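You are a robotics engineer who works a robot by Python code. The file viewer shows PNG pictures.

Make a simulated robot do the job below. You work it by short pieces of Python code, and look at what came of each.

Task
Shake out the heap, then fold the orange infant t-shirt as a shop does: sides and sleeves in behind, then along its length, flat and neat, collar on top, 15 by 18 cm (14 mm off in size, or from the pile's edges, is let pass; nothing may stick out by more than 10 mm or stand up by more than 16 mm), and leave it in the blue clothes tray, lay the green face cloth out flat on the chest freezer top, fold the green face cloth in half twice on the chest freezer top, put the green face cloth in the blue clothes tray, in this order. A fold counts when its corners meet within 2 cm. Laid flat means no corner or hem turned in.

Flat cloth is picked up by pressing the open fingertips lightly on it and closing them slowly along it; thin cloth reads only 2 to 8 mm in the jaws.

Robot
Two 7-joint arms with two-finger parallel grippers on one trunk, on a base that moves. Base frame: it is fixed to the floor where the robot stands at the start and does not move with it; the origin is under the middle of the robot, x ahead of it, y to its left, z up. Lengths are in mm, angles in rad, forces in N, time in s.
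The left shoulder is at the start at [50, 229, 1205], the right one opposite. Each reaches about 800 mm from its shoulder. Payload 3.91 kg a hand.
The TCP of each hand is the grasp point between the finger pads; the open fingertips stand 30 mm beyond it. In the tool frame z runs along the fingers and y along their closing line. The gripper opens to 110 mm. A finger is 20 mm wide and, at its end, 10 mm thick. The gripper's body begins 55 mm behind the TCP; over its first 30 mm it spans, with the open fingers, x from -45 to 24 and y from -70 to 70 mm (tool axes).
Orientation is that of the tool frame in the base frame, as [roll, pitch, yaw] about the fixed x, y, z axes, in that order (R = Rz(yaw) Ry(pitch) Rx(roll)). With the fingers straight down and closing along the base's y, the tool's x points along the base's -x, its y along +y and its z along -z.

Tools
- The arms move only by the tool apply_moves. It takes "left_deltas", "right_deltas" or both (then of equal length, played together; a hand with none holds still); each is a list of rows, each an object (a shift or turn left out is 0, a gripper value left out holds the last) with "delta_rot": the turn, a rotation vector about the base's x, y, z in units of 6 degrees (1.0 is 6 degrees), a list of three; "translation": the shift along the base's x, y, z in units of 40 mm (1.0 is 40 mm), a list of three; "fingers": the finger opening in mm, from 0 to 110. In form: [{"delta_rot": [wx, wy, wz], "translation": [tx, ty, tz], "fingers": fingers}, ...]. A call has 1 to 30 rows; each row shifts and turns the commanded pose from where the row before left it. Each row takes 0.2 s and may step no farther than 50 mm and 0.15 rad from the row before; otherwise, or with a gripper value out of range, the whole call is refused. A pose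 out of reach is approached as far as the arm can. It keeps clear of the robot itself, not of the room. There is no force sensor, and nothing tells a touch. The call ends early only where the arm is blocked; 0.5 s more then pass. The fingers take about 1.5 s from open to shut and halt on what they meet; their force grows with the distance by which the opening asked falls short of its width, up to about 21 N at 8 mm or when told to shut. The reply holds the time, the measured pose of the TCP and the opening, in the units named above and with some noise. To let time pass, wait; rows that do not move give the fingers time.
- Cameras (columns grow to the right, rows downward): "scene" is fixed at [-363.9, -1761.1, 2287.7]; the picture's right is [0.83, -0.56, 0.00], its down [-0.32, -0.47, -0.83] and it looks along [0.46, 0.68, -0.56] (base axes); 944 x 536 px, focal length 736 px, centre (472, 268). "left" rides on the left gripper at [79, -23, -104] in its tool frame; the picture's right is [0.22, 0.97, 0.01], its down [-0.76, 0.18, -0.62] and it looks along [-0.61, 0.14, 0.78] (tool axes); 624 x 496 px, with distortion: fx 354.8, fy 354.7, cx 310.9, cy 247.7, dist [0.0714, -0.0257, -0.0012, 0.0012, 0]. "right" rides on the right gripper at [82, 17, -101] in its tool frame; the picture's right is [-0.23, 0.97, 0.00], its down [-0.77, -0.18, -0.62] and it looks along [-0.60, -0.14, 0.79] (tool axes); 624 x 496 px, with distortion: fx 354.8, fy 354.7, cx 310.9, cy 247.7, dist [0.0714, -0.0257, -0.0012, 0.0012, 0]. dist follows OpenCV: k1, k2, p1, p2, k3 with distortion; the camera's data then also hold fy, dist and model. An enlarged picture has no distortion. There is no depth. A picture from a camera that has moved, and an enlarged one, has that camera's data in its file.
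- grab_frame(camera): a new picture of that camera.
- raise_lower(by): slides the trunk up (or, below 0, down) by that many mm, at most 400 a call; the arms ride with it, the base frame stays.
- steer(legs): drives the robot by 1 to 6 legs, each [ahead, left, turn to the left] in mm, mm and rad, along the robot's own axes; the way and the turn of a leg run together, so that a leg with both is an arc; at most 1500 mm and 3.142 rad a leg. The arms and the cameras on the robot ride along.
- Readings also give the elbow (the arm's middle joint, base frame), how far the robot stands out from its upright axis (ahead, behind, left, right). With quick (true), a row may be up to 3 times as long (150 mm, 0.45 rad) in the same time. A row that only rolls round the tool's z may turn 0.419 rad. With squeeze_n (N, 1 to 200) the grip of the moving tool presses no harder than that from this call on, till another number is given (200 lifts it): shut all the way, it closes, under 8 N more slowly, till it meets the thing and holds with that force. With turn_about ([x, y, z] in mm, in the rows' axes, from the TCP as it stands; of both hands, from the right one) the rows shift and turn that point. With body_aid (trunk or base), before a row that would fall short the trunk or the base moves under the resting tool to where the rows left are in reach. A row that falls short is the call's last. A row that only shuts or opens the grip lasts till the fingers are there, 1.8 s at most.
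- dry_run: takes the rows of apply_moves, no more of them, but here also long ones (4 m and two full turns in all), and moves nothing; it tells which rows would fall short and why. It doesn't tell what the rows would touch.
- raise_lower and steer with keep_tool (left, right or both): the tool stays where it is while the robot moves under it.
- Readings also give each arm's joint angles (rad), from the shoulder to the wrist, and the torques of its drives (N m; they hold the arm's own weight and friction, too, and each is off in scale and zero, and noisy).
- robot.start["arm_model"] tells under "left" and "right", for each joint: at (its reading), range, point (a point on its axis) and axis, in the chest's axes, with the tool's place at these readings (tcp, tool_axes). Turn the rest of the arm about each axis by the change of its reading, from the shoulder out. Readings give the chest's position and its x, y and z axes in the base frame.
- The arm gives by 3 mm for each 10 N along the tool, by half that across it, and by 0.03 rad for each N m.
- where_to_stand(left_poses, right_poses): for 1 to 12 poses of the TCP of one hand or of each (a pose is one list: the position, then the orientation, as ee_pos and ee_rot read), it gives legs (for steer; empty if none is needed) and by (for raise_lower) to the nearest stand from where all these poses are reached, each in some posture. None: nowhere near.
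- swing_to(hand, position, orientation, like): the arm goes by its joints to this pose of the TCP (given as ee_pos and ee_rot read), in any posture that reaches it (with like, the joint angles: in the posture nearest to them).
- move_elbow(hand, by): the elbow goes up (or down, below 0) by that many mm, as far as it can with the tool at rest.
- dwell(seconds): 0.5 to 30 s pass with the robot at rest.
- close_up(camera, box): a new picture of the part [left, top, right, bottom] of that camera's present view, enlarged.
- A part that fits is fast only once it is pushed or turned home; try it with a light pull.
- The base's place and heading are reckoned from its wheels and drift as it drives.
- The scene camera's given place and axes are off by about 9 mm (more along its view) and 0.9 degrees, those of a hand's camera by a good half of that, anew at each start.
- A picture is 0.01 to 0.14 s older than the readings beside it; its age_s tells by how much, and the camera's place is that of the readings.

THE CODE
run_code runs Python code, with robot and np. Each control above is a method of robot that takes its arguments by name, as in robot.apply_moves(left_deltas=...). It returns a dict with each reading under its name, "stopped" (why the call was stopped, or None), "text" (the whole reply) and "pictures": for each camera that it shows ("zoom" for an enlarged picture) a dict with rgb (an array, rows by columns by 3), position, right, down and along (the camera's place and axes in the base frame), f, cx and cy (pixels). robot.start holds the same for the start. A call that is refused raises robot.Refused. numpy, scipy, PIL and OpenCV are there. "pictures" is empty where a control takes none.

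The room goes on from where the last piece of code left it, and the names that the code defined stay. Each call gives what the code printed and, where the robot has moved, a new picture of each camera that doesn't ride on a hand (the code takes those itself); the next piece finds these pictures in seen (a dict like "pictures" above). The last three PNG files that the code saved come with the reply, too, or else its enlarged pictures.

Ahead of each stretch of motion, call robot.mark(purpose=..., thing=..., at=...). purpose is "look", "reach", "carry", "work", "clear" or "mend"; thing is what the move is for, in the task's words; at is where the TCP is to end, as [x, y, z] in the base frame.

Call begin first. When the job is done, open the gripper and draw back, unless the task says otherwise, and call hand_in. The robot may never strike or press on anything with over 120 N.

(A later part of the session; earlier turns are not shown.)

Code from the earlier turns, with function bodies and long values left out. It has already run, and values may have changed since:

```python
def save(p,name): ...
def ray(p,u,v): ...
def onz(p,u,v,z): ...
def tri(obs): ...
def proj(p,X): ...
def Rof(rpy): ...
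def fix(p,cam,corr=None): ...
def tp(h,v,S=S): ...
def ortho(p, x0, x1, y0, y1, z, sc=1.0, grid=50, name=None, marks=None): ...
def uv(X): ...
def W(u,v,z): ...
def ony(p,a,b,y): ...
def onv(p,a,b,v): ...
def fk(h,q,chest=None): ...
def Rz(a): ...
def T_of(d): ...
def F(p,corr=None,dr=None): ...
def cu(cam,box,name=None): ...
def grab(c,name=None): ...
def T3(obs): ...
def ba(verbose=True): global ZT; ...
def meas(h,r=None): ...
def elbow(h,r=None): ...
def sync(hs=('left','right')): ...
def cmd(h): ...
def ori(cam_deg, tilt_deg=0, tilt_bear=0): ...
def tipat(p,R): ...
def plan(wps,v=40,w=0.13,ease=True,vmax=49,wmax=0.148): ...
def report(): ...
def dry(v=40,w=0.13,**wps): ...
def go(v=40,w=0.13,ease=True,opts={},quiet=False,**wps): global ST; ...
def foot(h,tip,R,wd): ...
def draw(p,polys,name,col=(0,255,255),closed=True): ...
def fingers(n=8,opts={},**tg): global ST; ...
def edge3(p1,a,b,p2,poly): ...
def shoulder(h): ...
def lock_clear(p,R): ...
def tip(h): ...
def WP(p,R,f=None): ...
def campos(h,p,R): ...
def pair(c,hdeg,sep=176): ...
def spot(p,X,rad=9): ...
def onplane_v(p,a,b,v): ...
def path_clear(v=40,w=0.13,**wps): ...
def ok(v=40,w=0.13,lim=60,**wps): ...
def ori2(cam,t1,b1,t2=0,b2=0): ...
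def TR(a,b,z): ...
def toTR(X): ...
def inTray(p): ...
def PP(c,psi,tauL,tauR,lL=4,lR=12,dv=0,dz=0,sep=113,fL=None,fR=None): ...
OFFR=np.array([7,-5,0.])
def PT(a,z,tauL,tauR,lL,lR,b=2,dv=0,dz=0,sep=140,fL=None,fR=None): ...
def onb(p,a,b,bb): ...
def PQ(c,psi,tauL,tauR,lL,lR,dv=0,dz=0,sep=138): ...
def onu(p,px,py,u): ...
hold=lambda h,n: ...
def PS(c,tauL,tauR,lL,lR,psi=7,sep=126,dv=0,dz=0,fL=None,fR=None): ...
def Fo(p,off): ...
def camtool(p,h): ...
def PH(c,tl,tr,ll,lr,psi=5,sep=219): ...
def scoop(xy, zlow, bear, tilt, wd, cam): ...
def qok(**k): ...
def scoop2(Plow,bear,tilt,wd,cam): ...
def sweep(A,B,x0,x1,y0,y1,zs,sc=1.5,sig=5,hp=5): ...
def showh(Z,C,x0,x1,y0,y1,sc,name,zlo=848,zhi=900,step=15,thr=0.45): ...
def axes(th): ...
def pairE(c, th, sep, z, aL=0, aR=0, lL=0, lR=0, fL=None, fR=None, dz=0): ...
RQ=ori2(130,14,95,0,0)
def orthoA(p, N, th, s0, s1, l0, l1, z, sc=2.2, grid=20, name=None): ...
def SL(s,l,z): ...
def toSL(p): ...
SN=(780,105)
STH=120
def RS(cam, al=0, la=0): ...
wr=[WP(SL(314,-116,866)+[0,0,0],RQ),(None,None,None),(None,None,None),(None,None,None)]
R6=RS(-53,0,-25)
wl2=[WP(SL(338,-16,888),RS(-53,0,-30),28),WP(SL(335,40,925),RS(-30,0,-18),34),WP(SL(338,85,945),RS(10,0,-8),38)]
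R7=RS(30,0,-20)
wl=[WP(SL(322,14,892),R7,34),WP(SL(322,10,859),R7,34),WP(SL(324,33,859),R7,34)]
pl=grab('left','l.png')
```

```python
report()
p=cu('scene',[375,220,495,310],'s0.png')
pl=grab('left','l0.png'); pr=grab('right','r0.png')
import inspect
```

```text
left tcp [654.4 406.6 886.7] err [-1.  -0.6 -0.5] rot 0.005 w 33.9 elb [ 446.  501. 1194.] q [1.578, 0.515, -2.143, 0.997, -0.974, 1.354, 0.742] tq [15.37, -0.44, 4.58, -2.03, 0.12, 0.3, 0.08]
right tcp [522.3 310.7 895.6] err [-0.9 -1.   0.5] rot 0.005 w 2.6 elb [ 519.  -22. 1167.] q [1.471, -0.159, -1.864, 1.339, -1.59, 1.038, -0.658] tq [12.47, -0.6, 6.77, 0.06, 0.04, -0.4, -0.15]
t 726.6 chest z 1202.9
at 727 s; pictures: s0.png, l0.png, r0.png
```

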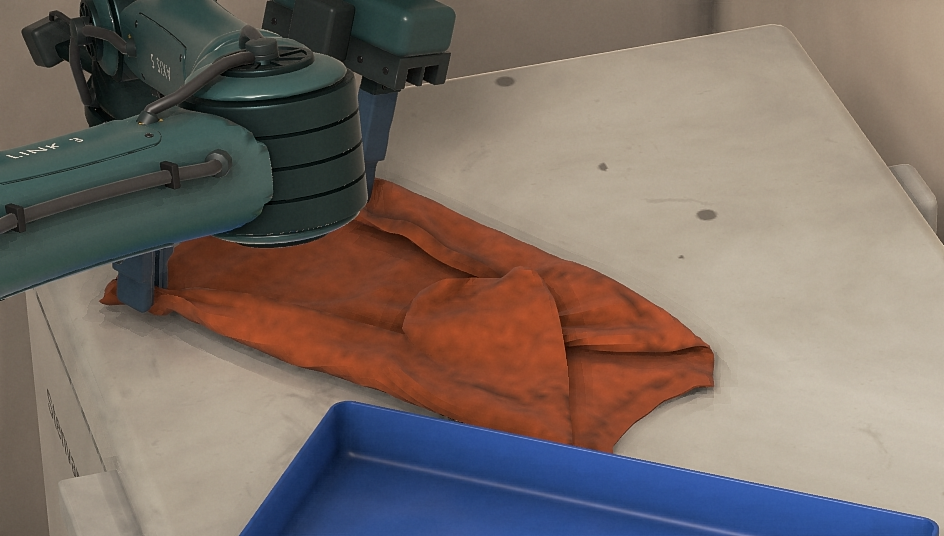

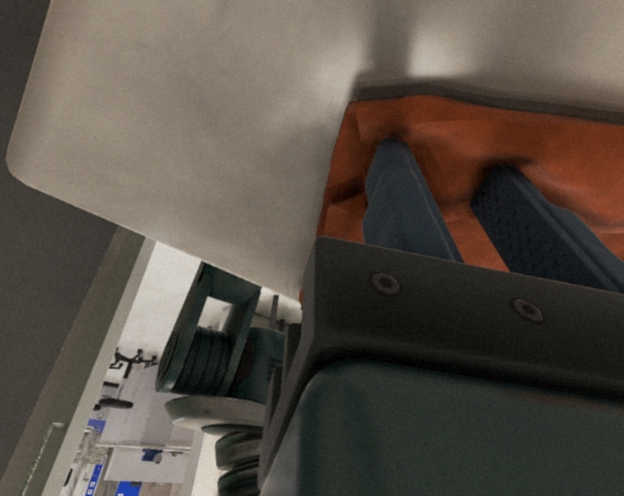

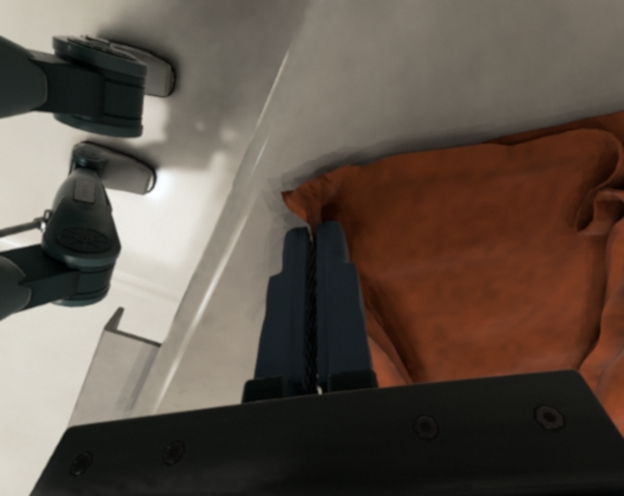

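```python
RQ=ori2(130,14,95,0,0)
print(toSL(tip('right')),toSL(tip('left')))
wps=[WP(SL(317,-102,892),ori2(130,14,110,8,30)),WP(SL(322,-70,906),ori2(130,14,120,16,30)),WP(SL(327,-40,893),ori2(128,14,120,24,30)),WP(SL(329,-24,872),ori2(126,14,120,28,30))]
print(ok(v=20,right=wps))
```

```text
[ 314. -116.] [324.  33.]
locker clearance 999; 7 rows: every row is in reach
True
at 727 s; pictures: scene
```

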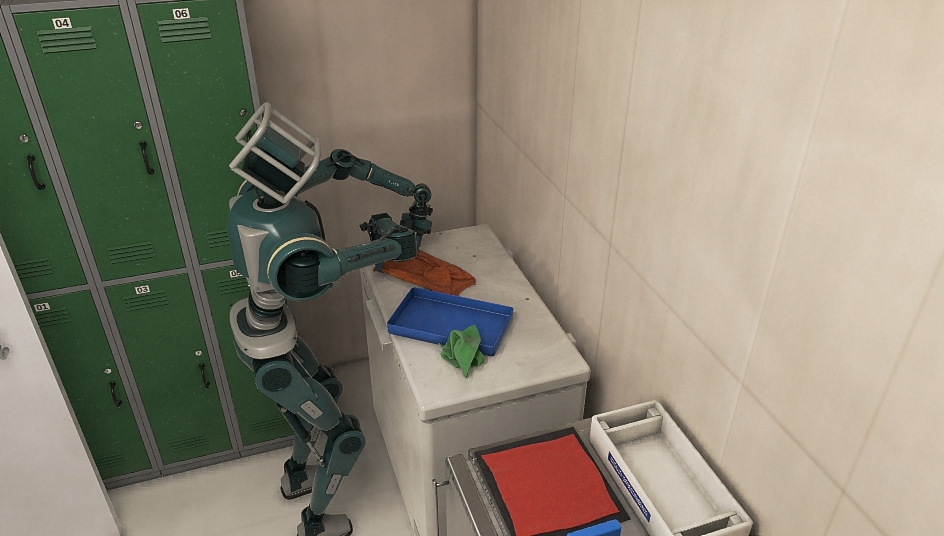

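```python
robot.mark(purpose='work',thing='orange infant t-shirt',at=W(*wps[-1][0]).tolist())
go(v=16,right=wps)
p=cu('scene',[375,220,495,310],'s0.png')
pl=grab('left','l0.png'); pr=grab('right','r0.png')
```

```text
left tcp [655.1 406.3 886.5] err [-0.3 -1.  -0.7] rot 0.006 w 33.9 elb [ 446.  500. 1194.] q [1.578, 0.511, -2.143, 0.991, -0.974, 1.354, 0.74] tq [15.5, -0.19, 4.68, -2.06, 0.16, 0.23, 0.12]
right tcp [584.6 363.7 897.7] err [-1.5 -1.2  0.1] rot 0.006 w 2.6 elb [5.100e+02 1.000e+00 1.164e+03] q [1.463, -0.239, -1.934, 1.218, -1.963, 0.796, -0.401] tq [13.21, -0.31, 6.56, -0.13, -0.2, -0.49, -0.12]
t 728.9 chest z 1202.9
at 729 s; pictures: scene, s0.png, l0.png, r0.png
```

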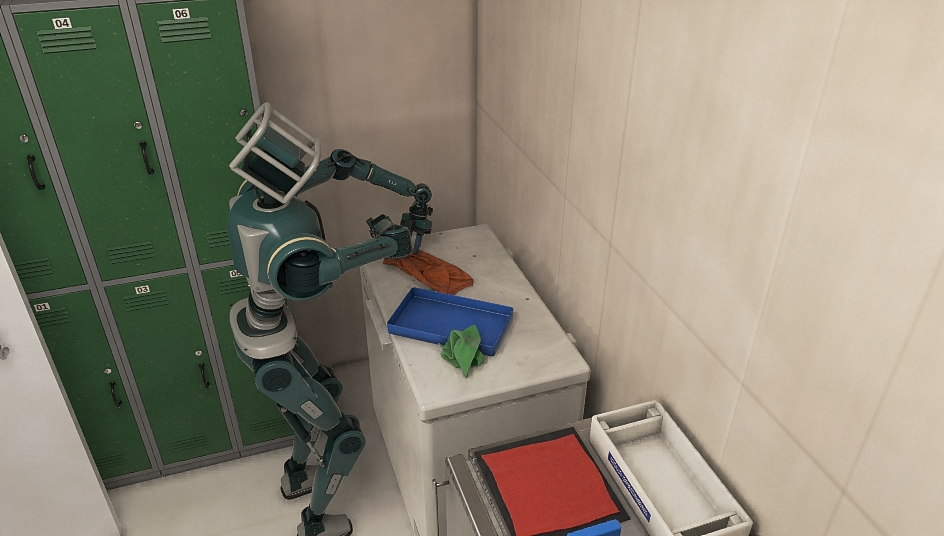

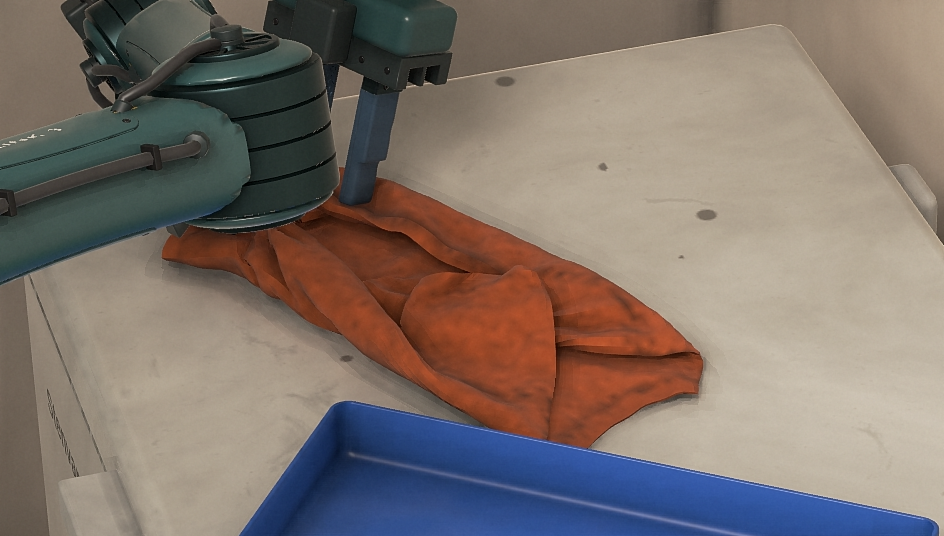

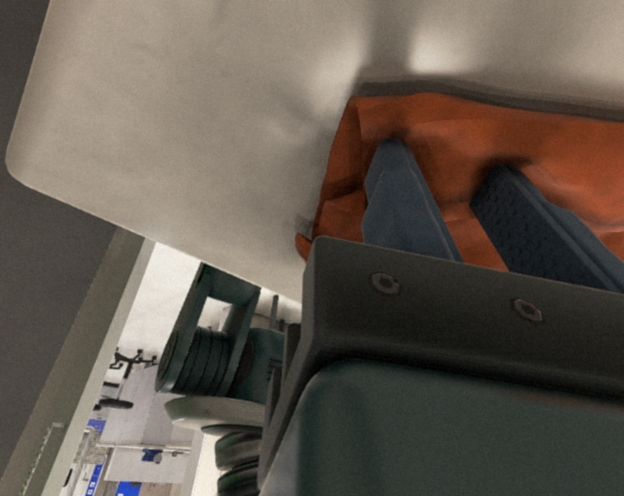

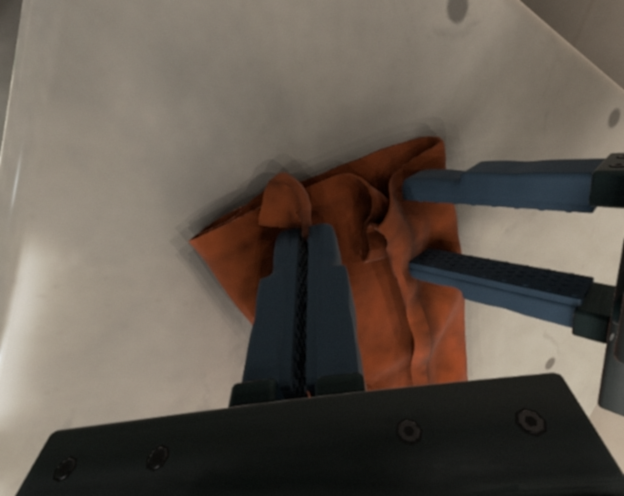

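```python
orthoA(F(p),SN,STH,-20,400,-130,120,853,2.6,name='o1.png')
orthoA(F(pr),SN,STH,240,400,-130,120,853,3.5,name='o2.png')
```

```text
at 729 s; pictures: o1.png, o2.png
```

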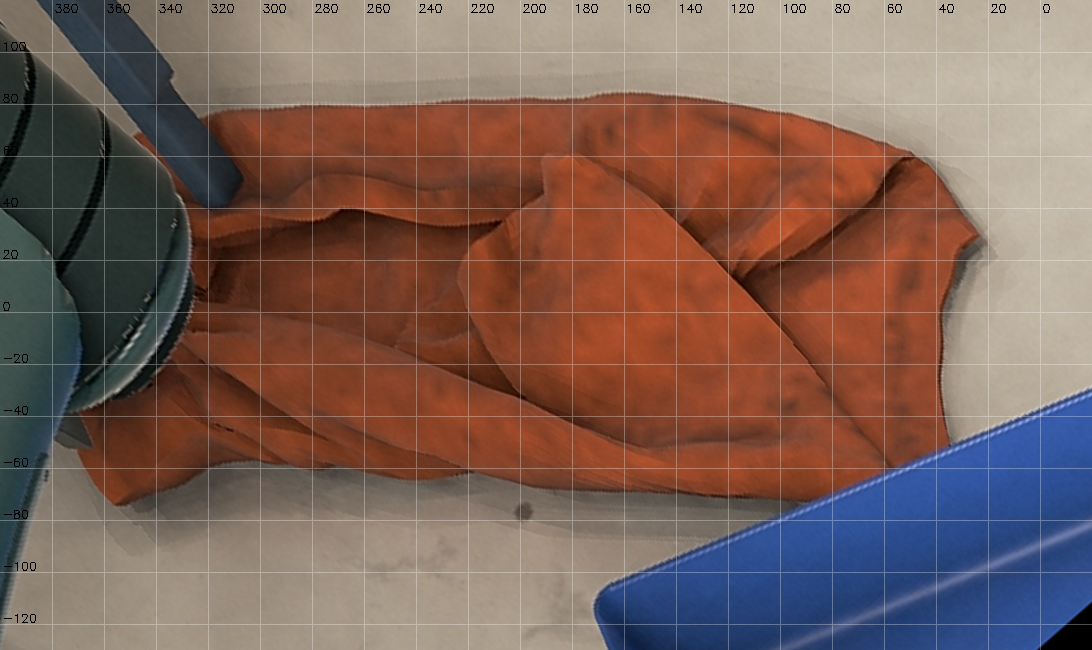

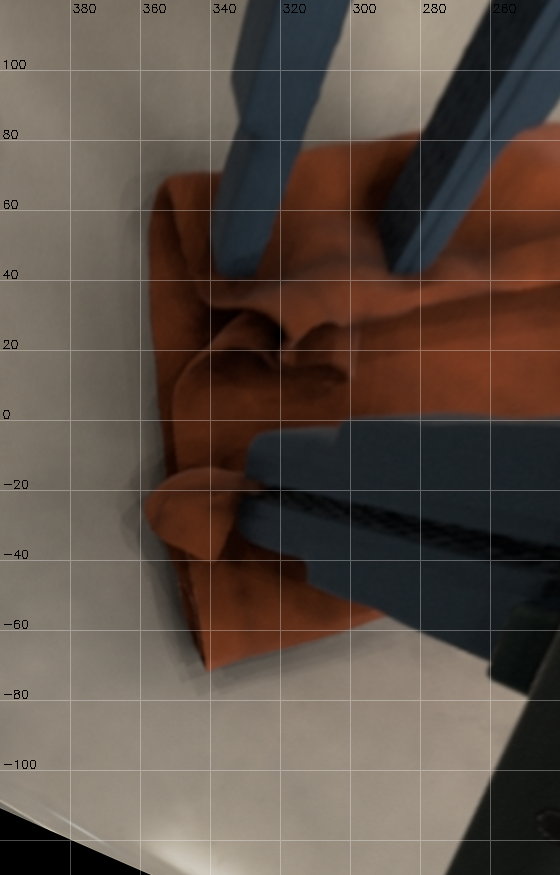

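```python
Rr=ori2(126,14,120,28,30)
wps=[WP(SL(327,-27,865),Rr),WP(SL(327,-21,865),Rr,14),WP(SL(327,-20,865),Rr,16),WP(SL(329,-4,867),Rr,16),WP(SL(327,-2,885),Rr,16),WP(SL(315,-35,935),ori2(128,14,120,22,30),24)]
if ok(v=[6,3,1,8,12,25],right=wps):
    robot.mark(purpose='clear',thing='orange infant t-shirt',at=W(*wps[-1][0]).tolist())
    go(v=[6,3,1,8,12,25],right=wps)
p=cu('scene',[375,220,495,310],'s0.png')
pr=grab('right','r0.png')
orthoA(F(pr),SN,STH,240,400,-130,120,853,3.5,name='o2.png')
```

```text
locker clearance 999; 12 rows: every row is in reach
left tcp [655.  406.2 886.5] err [-0.4 -1.  -0.7] rot 0.006 w 33.9 elb [ 446.  500. 1194.] q [1.578, 0.511, -2.143, 0.991, -0.974, 1.354, 0.74] tq [15.75, -0.12, 4.66, -2.08, 0.14, 0.22, 0.13]
right tcp [585.5 346.9 962.3] err [-0.6 -1.7  0.4] rot 0.008 w 23.8 elb [ 520.  -18. 1200.] q [1.576, -0.171, -1.808, 1.286, -1.733, 0.949, -0.586] tq [12.62, -0.19, 7.06, -0.74, -0.07, -0.44, -0.15]
t 732.4 chest z 1202.9
at 732 s; pictures: scene, s0.png, r0.png, o2.png
```

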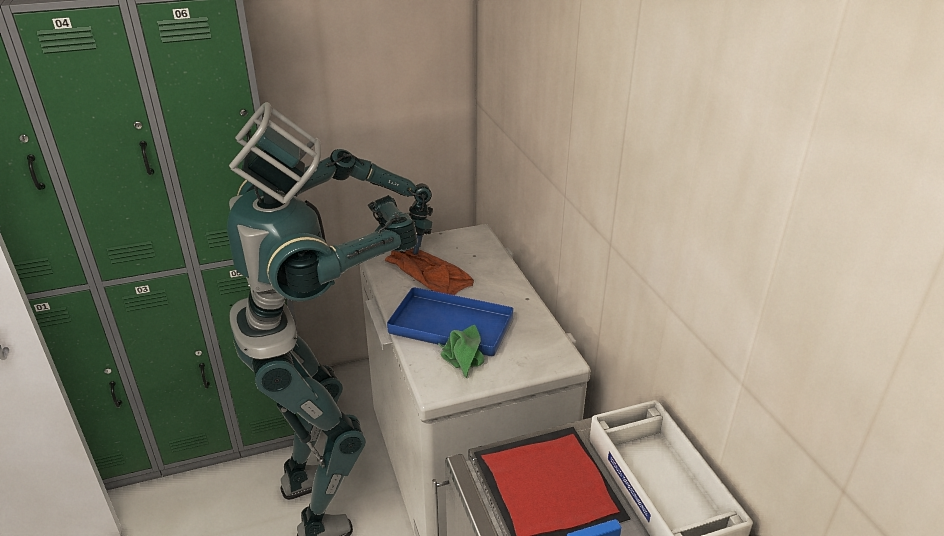

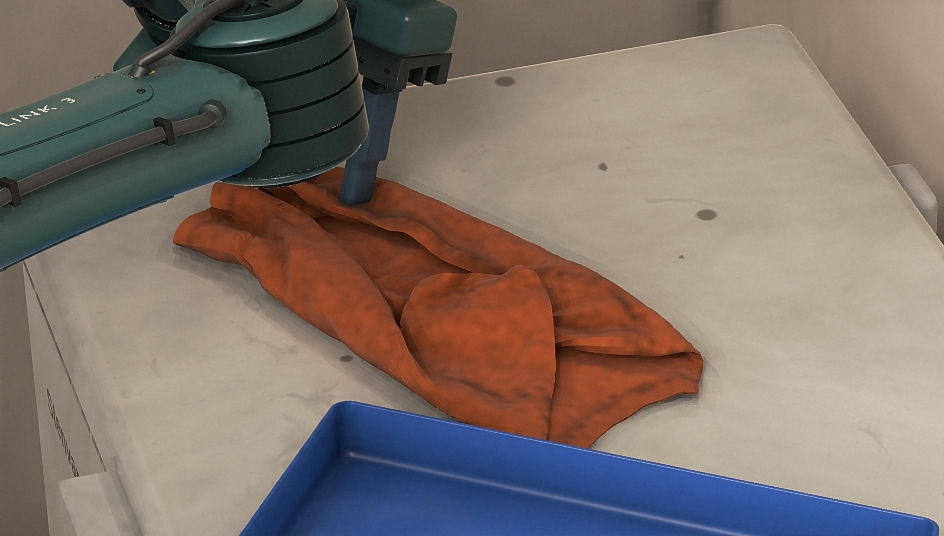

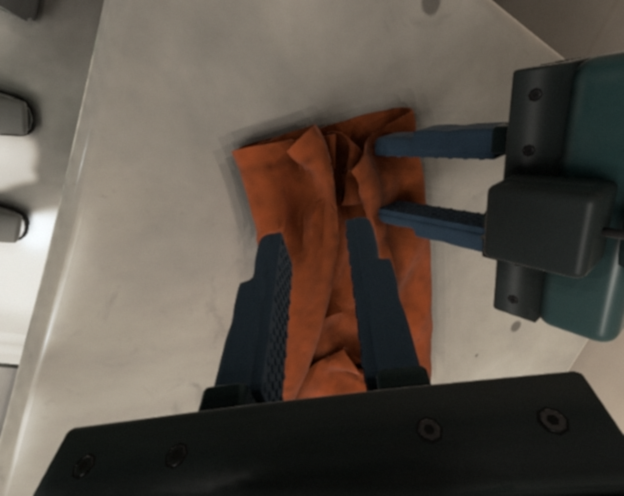

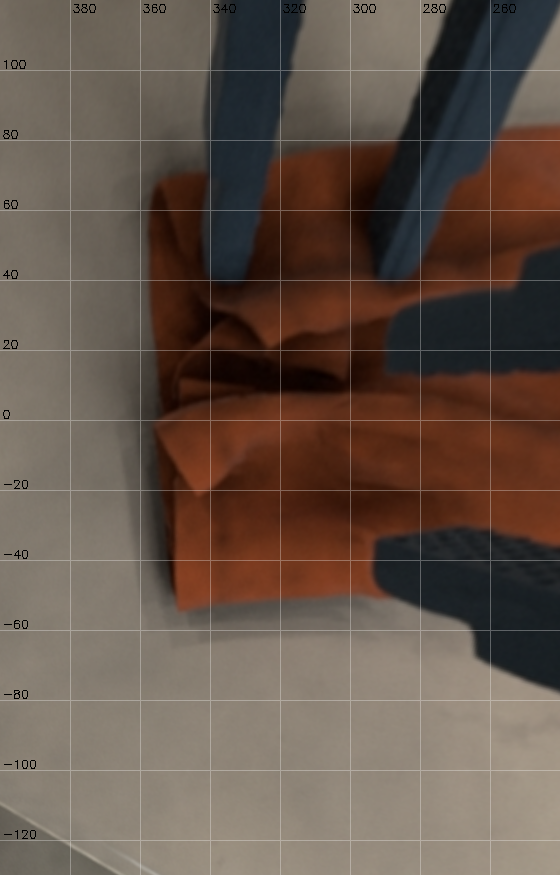

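```python
z1=cu('right',[215,90,445,273],'z1.png')
z2=cu('scene',[385,240,445,285],'z2.png')
orthoA(F(p),SN,STH,-20,400,-130,120,853,2.6,name='o1.png')
```

```text
at 732 s; pictures: z1.png, z2.png, o1.png
```

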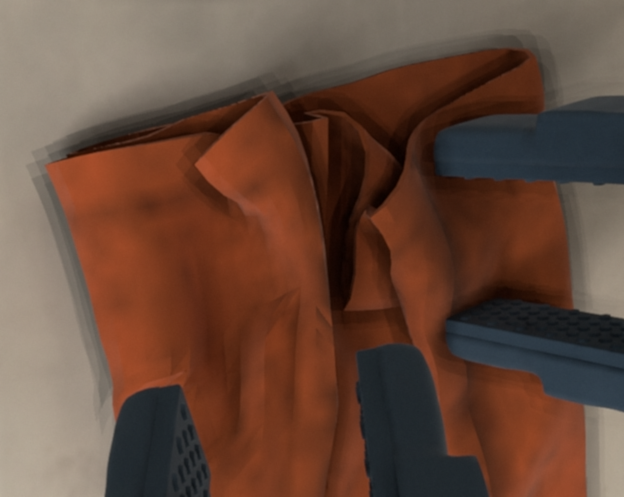

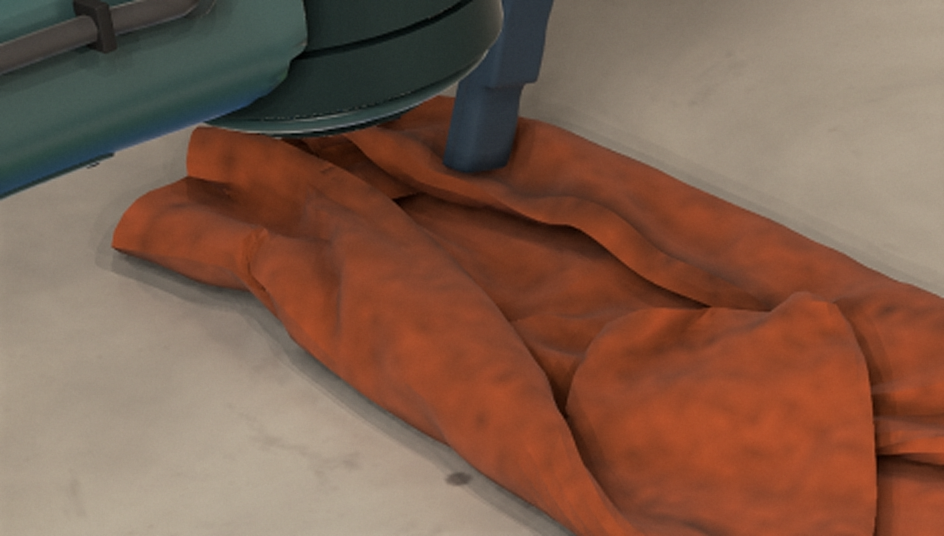

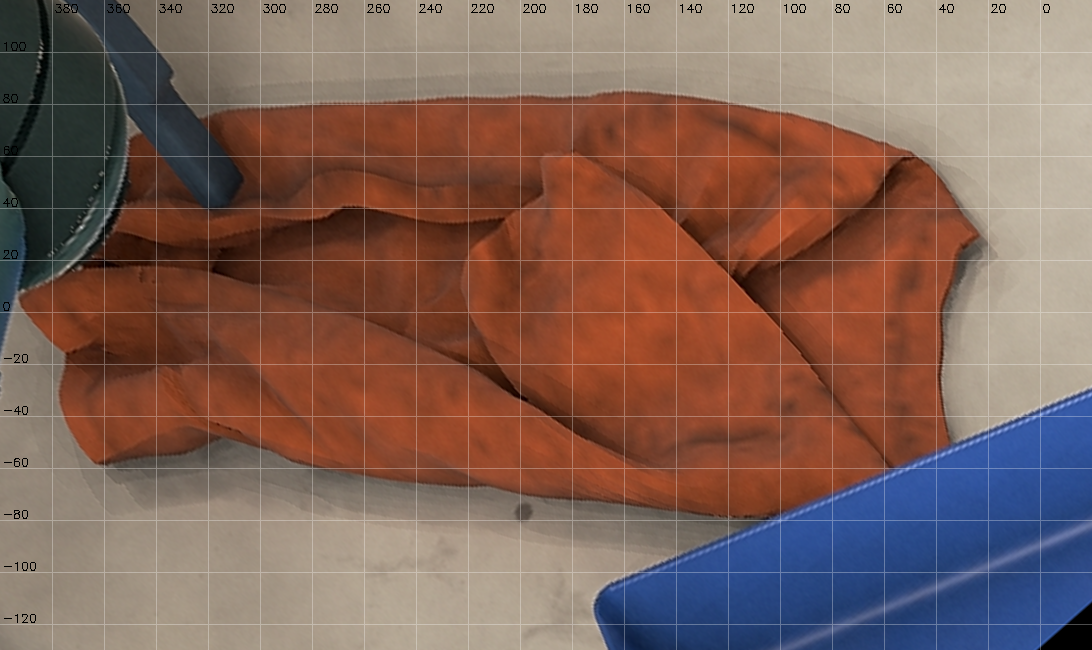

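```python
print(OFFR)
for a,b in [((196,165),(188,176)),((273,92),(192,128)),((49,165),(113,247))]:
    r=T3([(z1,*a),(z2,*b)]); print(r)
print(F(pr)['position'],toSL(F(pr)['position']))
```

```text
[ 7. -5.  0.]
(array([577.9, 391.5, 873.8]), [5.4, 5.4])
(array([584.8, 409.8, 879.4]), [6.5, 6.5])
(array([552.2, 381. , 859.5]), [5.7, 5.7])
[ 521.87948651  389.66864739 1071.239737  ] [375.59053704 -81.20459822]
at 732 s; pictures: none, as the robot has not moved
```

```python
Rs=ori2(122,17,120,11,30)
RL2=RS(30,0,-25)
wr=[WP(SL(342,-47,895),Rs,0),WP(SL(344,-46,872),Rs,0),WP(SL(344,-45,861),Rs,0),WP(SL(344,-26,866),Rs,50)]
wl=[WP(SL(324,34,859.5),RL2),(None,None,None),(None,None,None),(None,None,None)]
print(ok(v=[20,10,6,4],left=wl,right=wr))
```

```text
locker clearance 75; 13 rows: every row is in reach
True
at 732 s; pictures: scene
```

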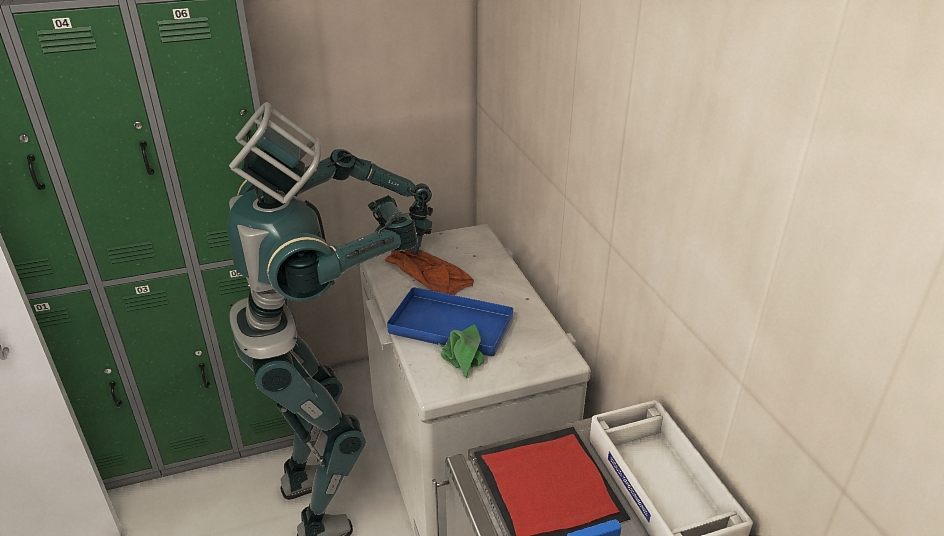

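```python
robot.mark(purpose='reach',thing='orange infant t-shirt',at=W(*wr[2][0]).tolist())
go(v=[20,10,6],left=wl[:3],right=wr[:3])
p=cu('scene',[375,220,495,310],'s0.png')
pr=grab('right','r0.png')
```

```text
left tcp [657.6 408.3 885.9] err [-0.8 -0.7 -0.8] rot 0.005 w 33.9 elb [ 454.  485. 1179.] q [1.524, 0.459, -2.114, 0.833, -0.916, 1.468, 0.651] tq [16.26, 0.5, 4.11, -2.11, 0.21, 0.32, 0.15]
right tcp [567.2 368.9 889.2] err [-1.3 -1.2  0.1] rot 0.008 w 0.0 elb [ 497.   21. 1141.] q [1.374, -0.309, -1.799, 0.969, -1.578, 0.981, -0.752] tq [12.79, -1.49, 5.82, 0.31, -0.01, -0.59, -0.08]
t 734.2 chest z 1202.9
at 734 s; pictures: scene, s0.png, r0.png
```

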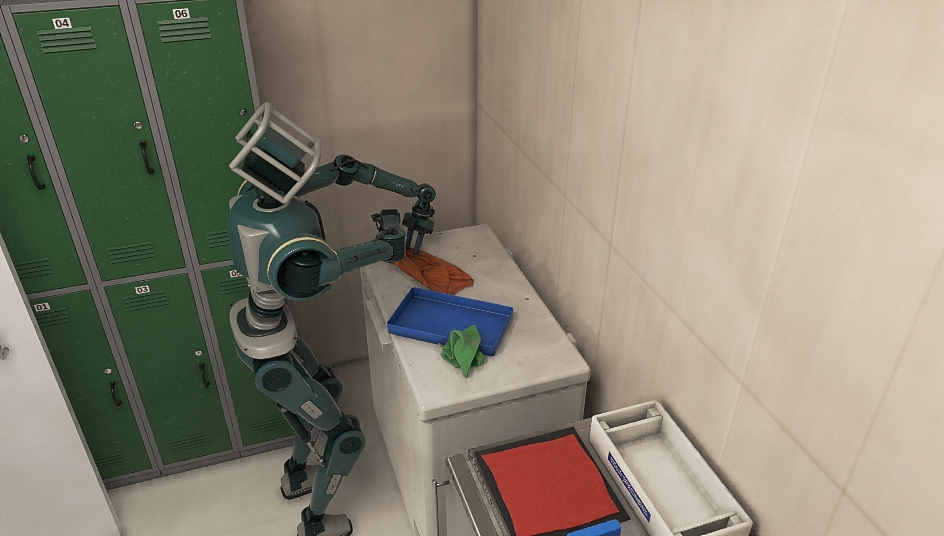

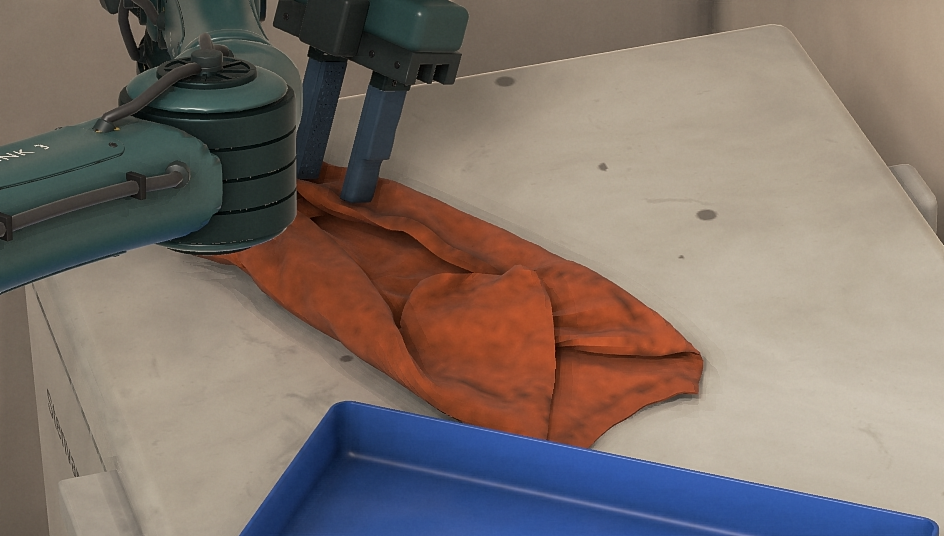

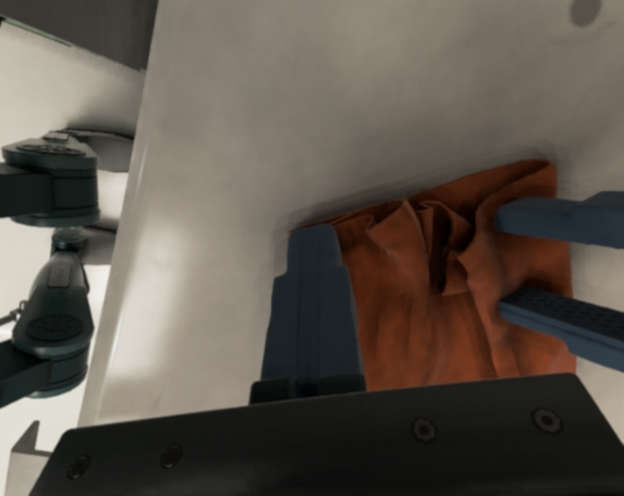

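```python
wr2=[WP(SL(344,-40,862),Rs,16),WP(SL(344,-23,866.5),Rs,56)]
robot.mark(purpose='work',thing='orange infant t-shirt',at=W(*wr2[-1][0]).tolist())
go(v=[3,3.2],right=wr2)
pr=grab('right','r0.png'); z1=cu('right',[215,110,525,356],'z1.png')
```

```text
left tcp [657.7 408.2 885.9] err [-0.7 -0.7 -0.8] rot 0.005 w 34.1 elb [ 454.  485. 1179.] q [1.524, 0.459, -2.114, 0.833, -0.916, 1.468, 0.651] tq [16.21, 0.39, 4.15, -2.25, 0.19, 0.33, 0.12]
right tcp [587.  379.2 895.2] err [-0.5 -1.8  0.6] rot 0.01 w 56.3 elb [ 487.   38. 1140.] q [1.361, -0.372, -1.766, 0.805, -1.536, 1.014, -0.871] tq [13.41, -1.99, 5.43, 0.2, 0.16, -0.45, -0.13]
t 736.3 chest z 1202.9
at 736 s; pictures: scene, r0.png, z1.png
```

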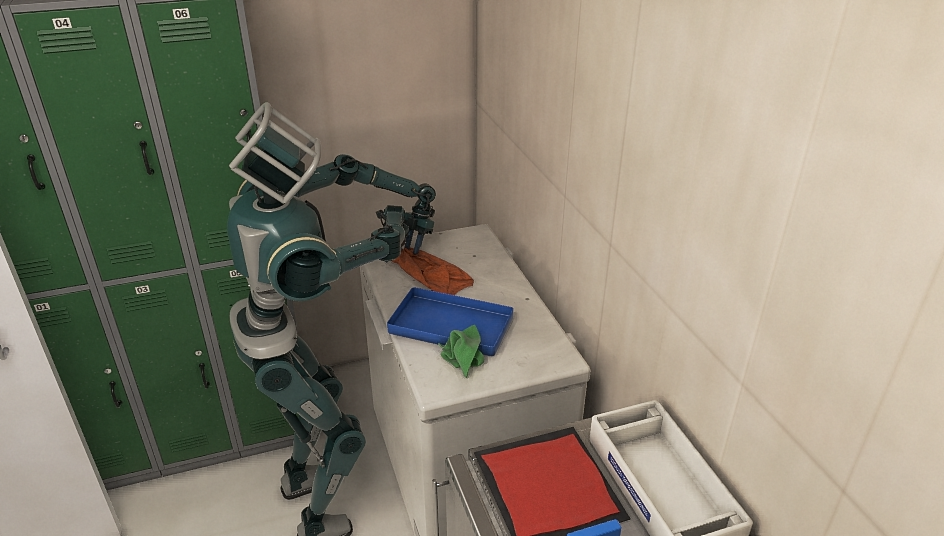

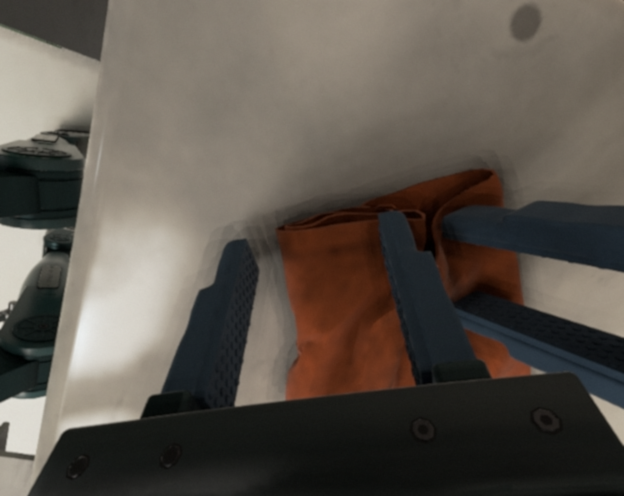

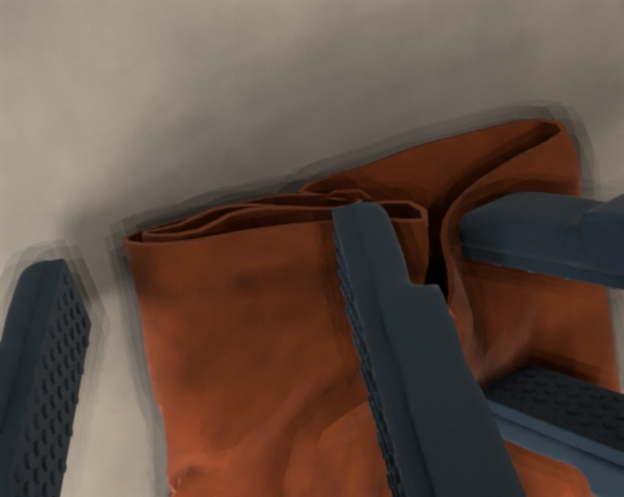

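```python
orthoA(F(pr),SN,STH,240,400,-130,120,858,3.5,name='o2.png')
Rs2=ori2(122,19,120,3,30)
wr3=[WP(SL(344,-24,863),Rs2,56),WP(SL(343,-44,863),Rs2,56)]
print(ok(v=[4,5],right=wr3))
```

```text
locker clearance 999; 7 rows: right hand would fall short: row 2 (row 2: joint 2 at its end (1 is at the shoulder); short by 2.0 mm and 0.07 rad; another posture of the arm reaches the last pose; with body_aid the robot looks for a place from which the rows are in reach)
False
at 736 s; pictures: scene, o2.png
```

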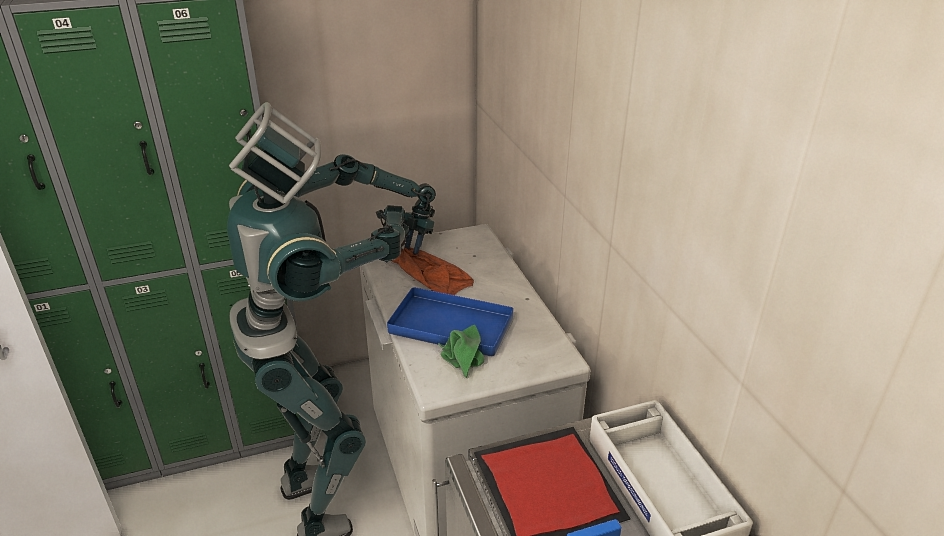

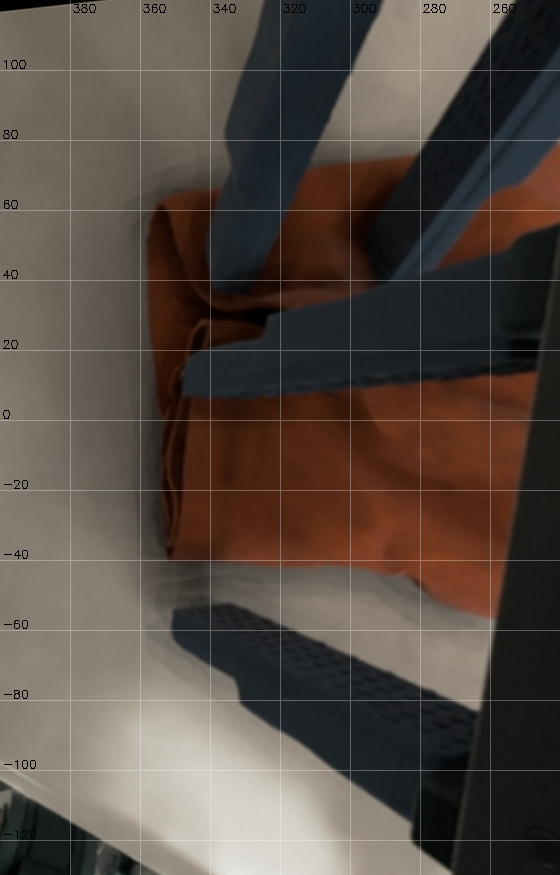

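```python
Rs2=ori2(122,19,120,10,30)
wr3=[WP(SL(343.5,-24,862),Rs2,55),WP(SL(342,-45,861.5),Rs2,42)]
if ok(v=[4,5],right=wr3):
    robot.mark(purpose='work',thing='orange infant t-shirt',at=W(*wr3[-1][0]).tolist())
    go(v=[4,5],right=wr3)
pr=grab('right','r0.png')
orthoA(F(pr),SN,STH,240,400,-130,120,858,3.5,name='o2.png')
```

```text
locker clearance 999; 7 rows: every row is in reach
left tcp [657.6 408.2 885.9] err [-0.8 -0.8 -0.8] rot 0.005 w 33.9 elb [ 454.  485. 1179.] q [1.524, 0.459, -2.114, 0.833, -0.916, 1.468, 0.651] tq [16.06, 0.2, 4.01, -1.89, 0.14, 0.37, 0.14]
right tcp [570.  366.2 889.6] err [-0.5 -1.5  0.2] rot 0.005 w 41.6 elb [ 499.   14. 1138.] q [1.36, -0.286, -1.777, 0.969, -1.555, 0.976, -0.785] tq [13.37, -1.29, 5.81, 0.53, 0.04, -0.55, -0.08]
t 738.4 chest z 1202.9
at 738 s; pictures: scene, r0.png, o2.png
```

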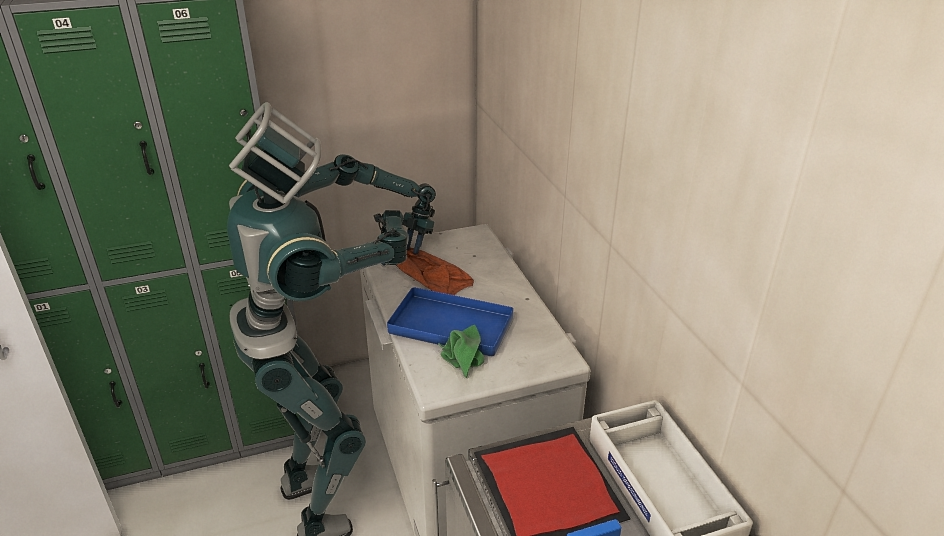

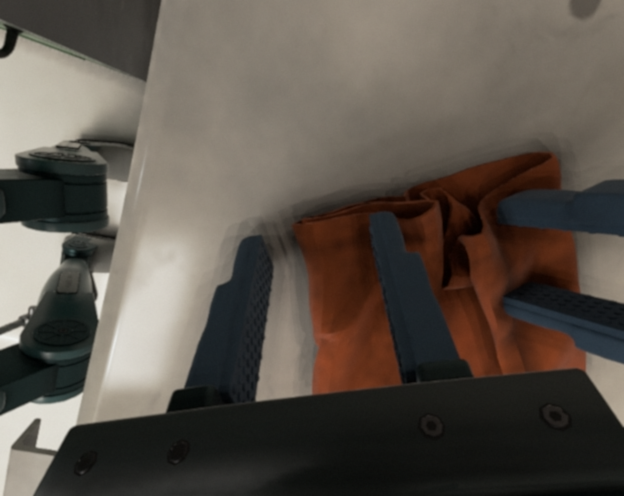

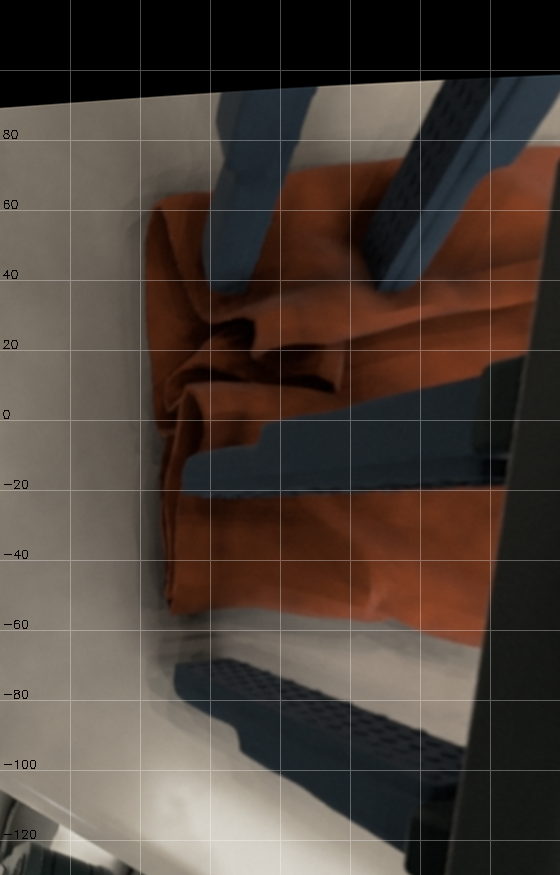

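```python
pl=grab('left','l0.png')
orthoA(F(pl),SN,STH,260,420,-60,100,856,3.5,name='o1.png')
for a,l in [(0,14),(0,20),(4,14),(4,18),(4,22),(8,14),(8,18)]:
    R=RS(210,a,l)
    wr=[WP(SL(341,-47,885),Rs2,42),WP(SL(338,-38,890),RS(180,a+6,l),42),WP(SL(341,-34,875),R,42),WP(SL(341,-34,856),R,42)]
    print(a,l,qok(right=wr))
```

```text
0 14 (False, 'locker clearance 999; 15 rows: right hand would fall short: row 12, 13, 14, 15 (row 12: joint 2 at its end (1 is at the shoulder); short by 3.0 mm and 0.087 rad; no clear posture reaches the last pose from here; it does with the b')
0 20 (False, 'locker clearance 999; 15 rows: right hand would fall short: row 15 (row 15: joint 2 at its end (1 is at the shoulder); short by 19.0 mm and 0.0 rad; the last pose is in reach with the trunk moved by -50.0 mm; with body_aid the rob')
4 14 (False, 'locker clearance 999; 15 rows: right hand would fall short: row 14, 15 (row 14: joint 2 at its end (1 is at the shoulder); short by 4.0 mm and 0.07 rad; the last pose is in reach with the trunk moved by -50.0 mm; with body_aid the')
4 18 (True, 'locker clearance 999; 15 rows: every row is in reach ')
4 22 (True, 'locker clearance 999; 15 rows: every row is in reach ')
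8 14 (True, 'locker clearance 999; 15 rows: every row is in reach ')
8 18 (True, 'locker clearance 999; 15 rows: every row is in reach ')
at 738 s; pictures: scene, l0.png, o1.png
```

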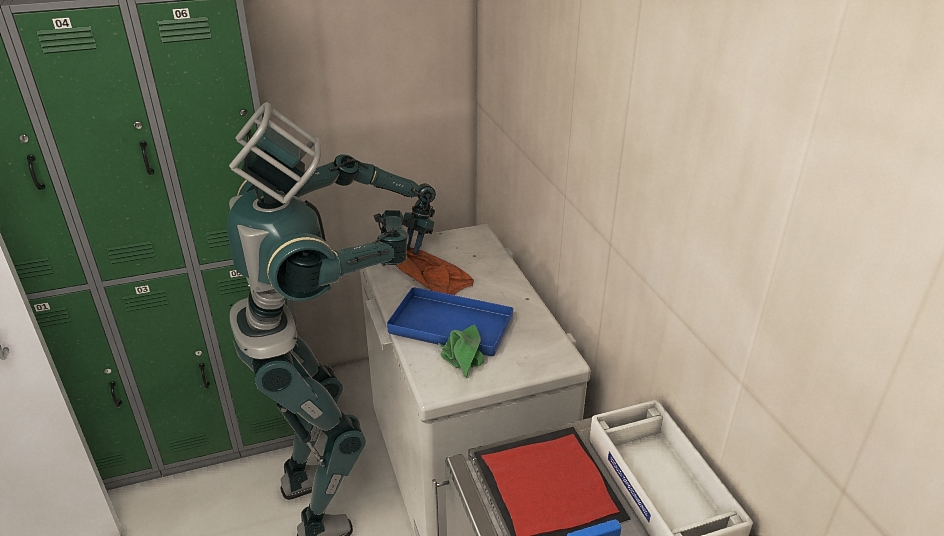

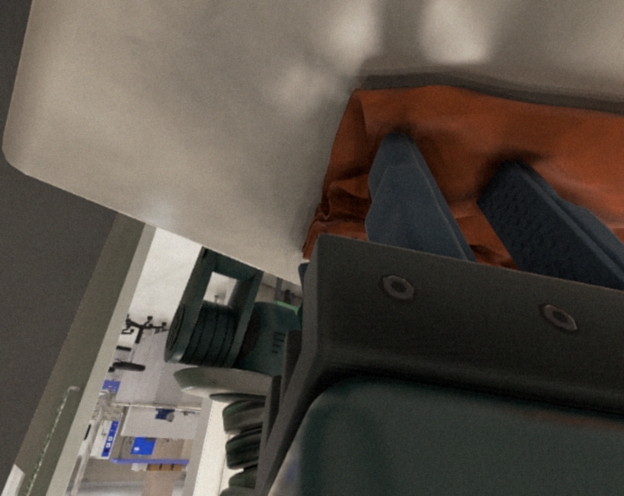

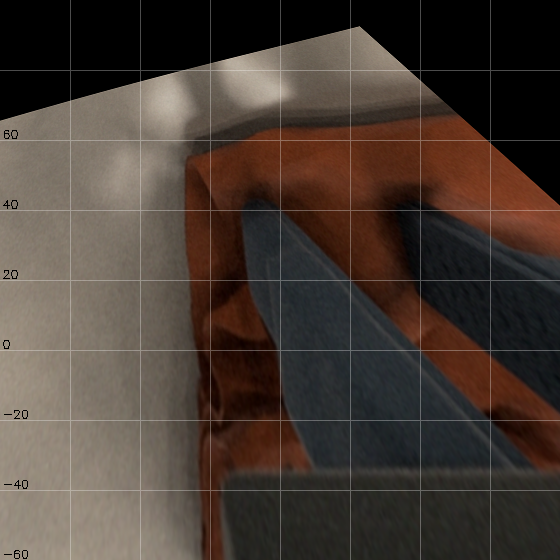

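```python
RRp=RS(210,4,18); RLp=RS(30,0,-20)
wr=[WP(SL(341,-47,885),Rs2,42),WP(SL(338,-38,890),RS(180,10,18),42),WP(SL(340,-37,875),RRp,42),WP(SL(340,-37,858),RRp,42)]
wl=[(None,None,None),WP(SL(326,36,873),RS(30,0,-24),40),WP(SL(350,41,871),RLp,46),WP(SL(350,41,855),RLp,46)]
if ok(v=[14,20,14,7],left=wl,right=wr):
    robot.mark(purpose='reach',thing='orange infant t-shirt',at=W(*wr[-1][0]).tolist())
    go(v=[14,20,14,7],left=wl,right=wr)
p=cu('scene',[375,220,495,310],'s0.png')
pl=grab('left','l0.png'); pr=grab('right','r0.png')
```

```text
locker clearance 68; 18 rows: every row is in reach
left tcp [648.2 432.9 882.1] err [-1.2 -0.9 -1.1] rot 0.002 w 46.2 elb [ 438.  514. 1191.] q [1.566, 0.56, -2.14, 0.984, -0.988, 1.363, 0.688] tq [15.59, 0.34, 4.46, -1.82, 0.11, 0.28, 0.12]
right tcp [570.5 373.  887.3] err [-0.5 -1.6  0.8] rot 0.003 w 41.6 elb [ 484.   48. 1153.] q [1.41, -0.408, -1.885, 0.967, -1.803, 1.058, -2.072] tq [12.05, -1.63, 5.05, -0.26, -0.09, -0.25, -0.07]
t 742.6 chest z 1203.4
at 743 s; pictures: scene, s0.png, l0.png, r0.png
```

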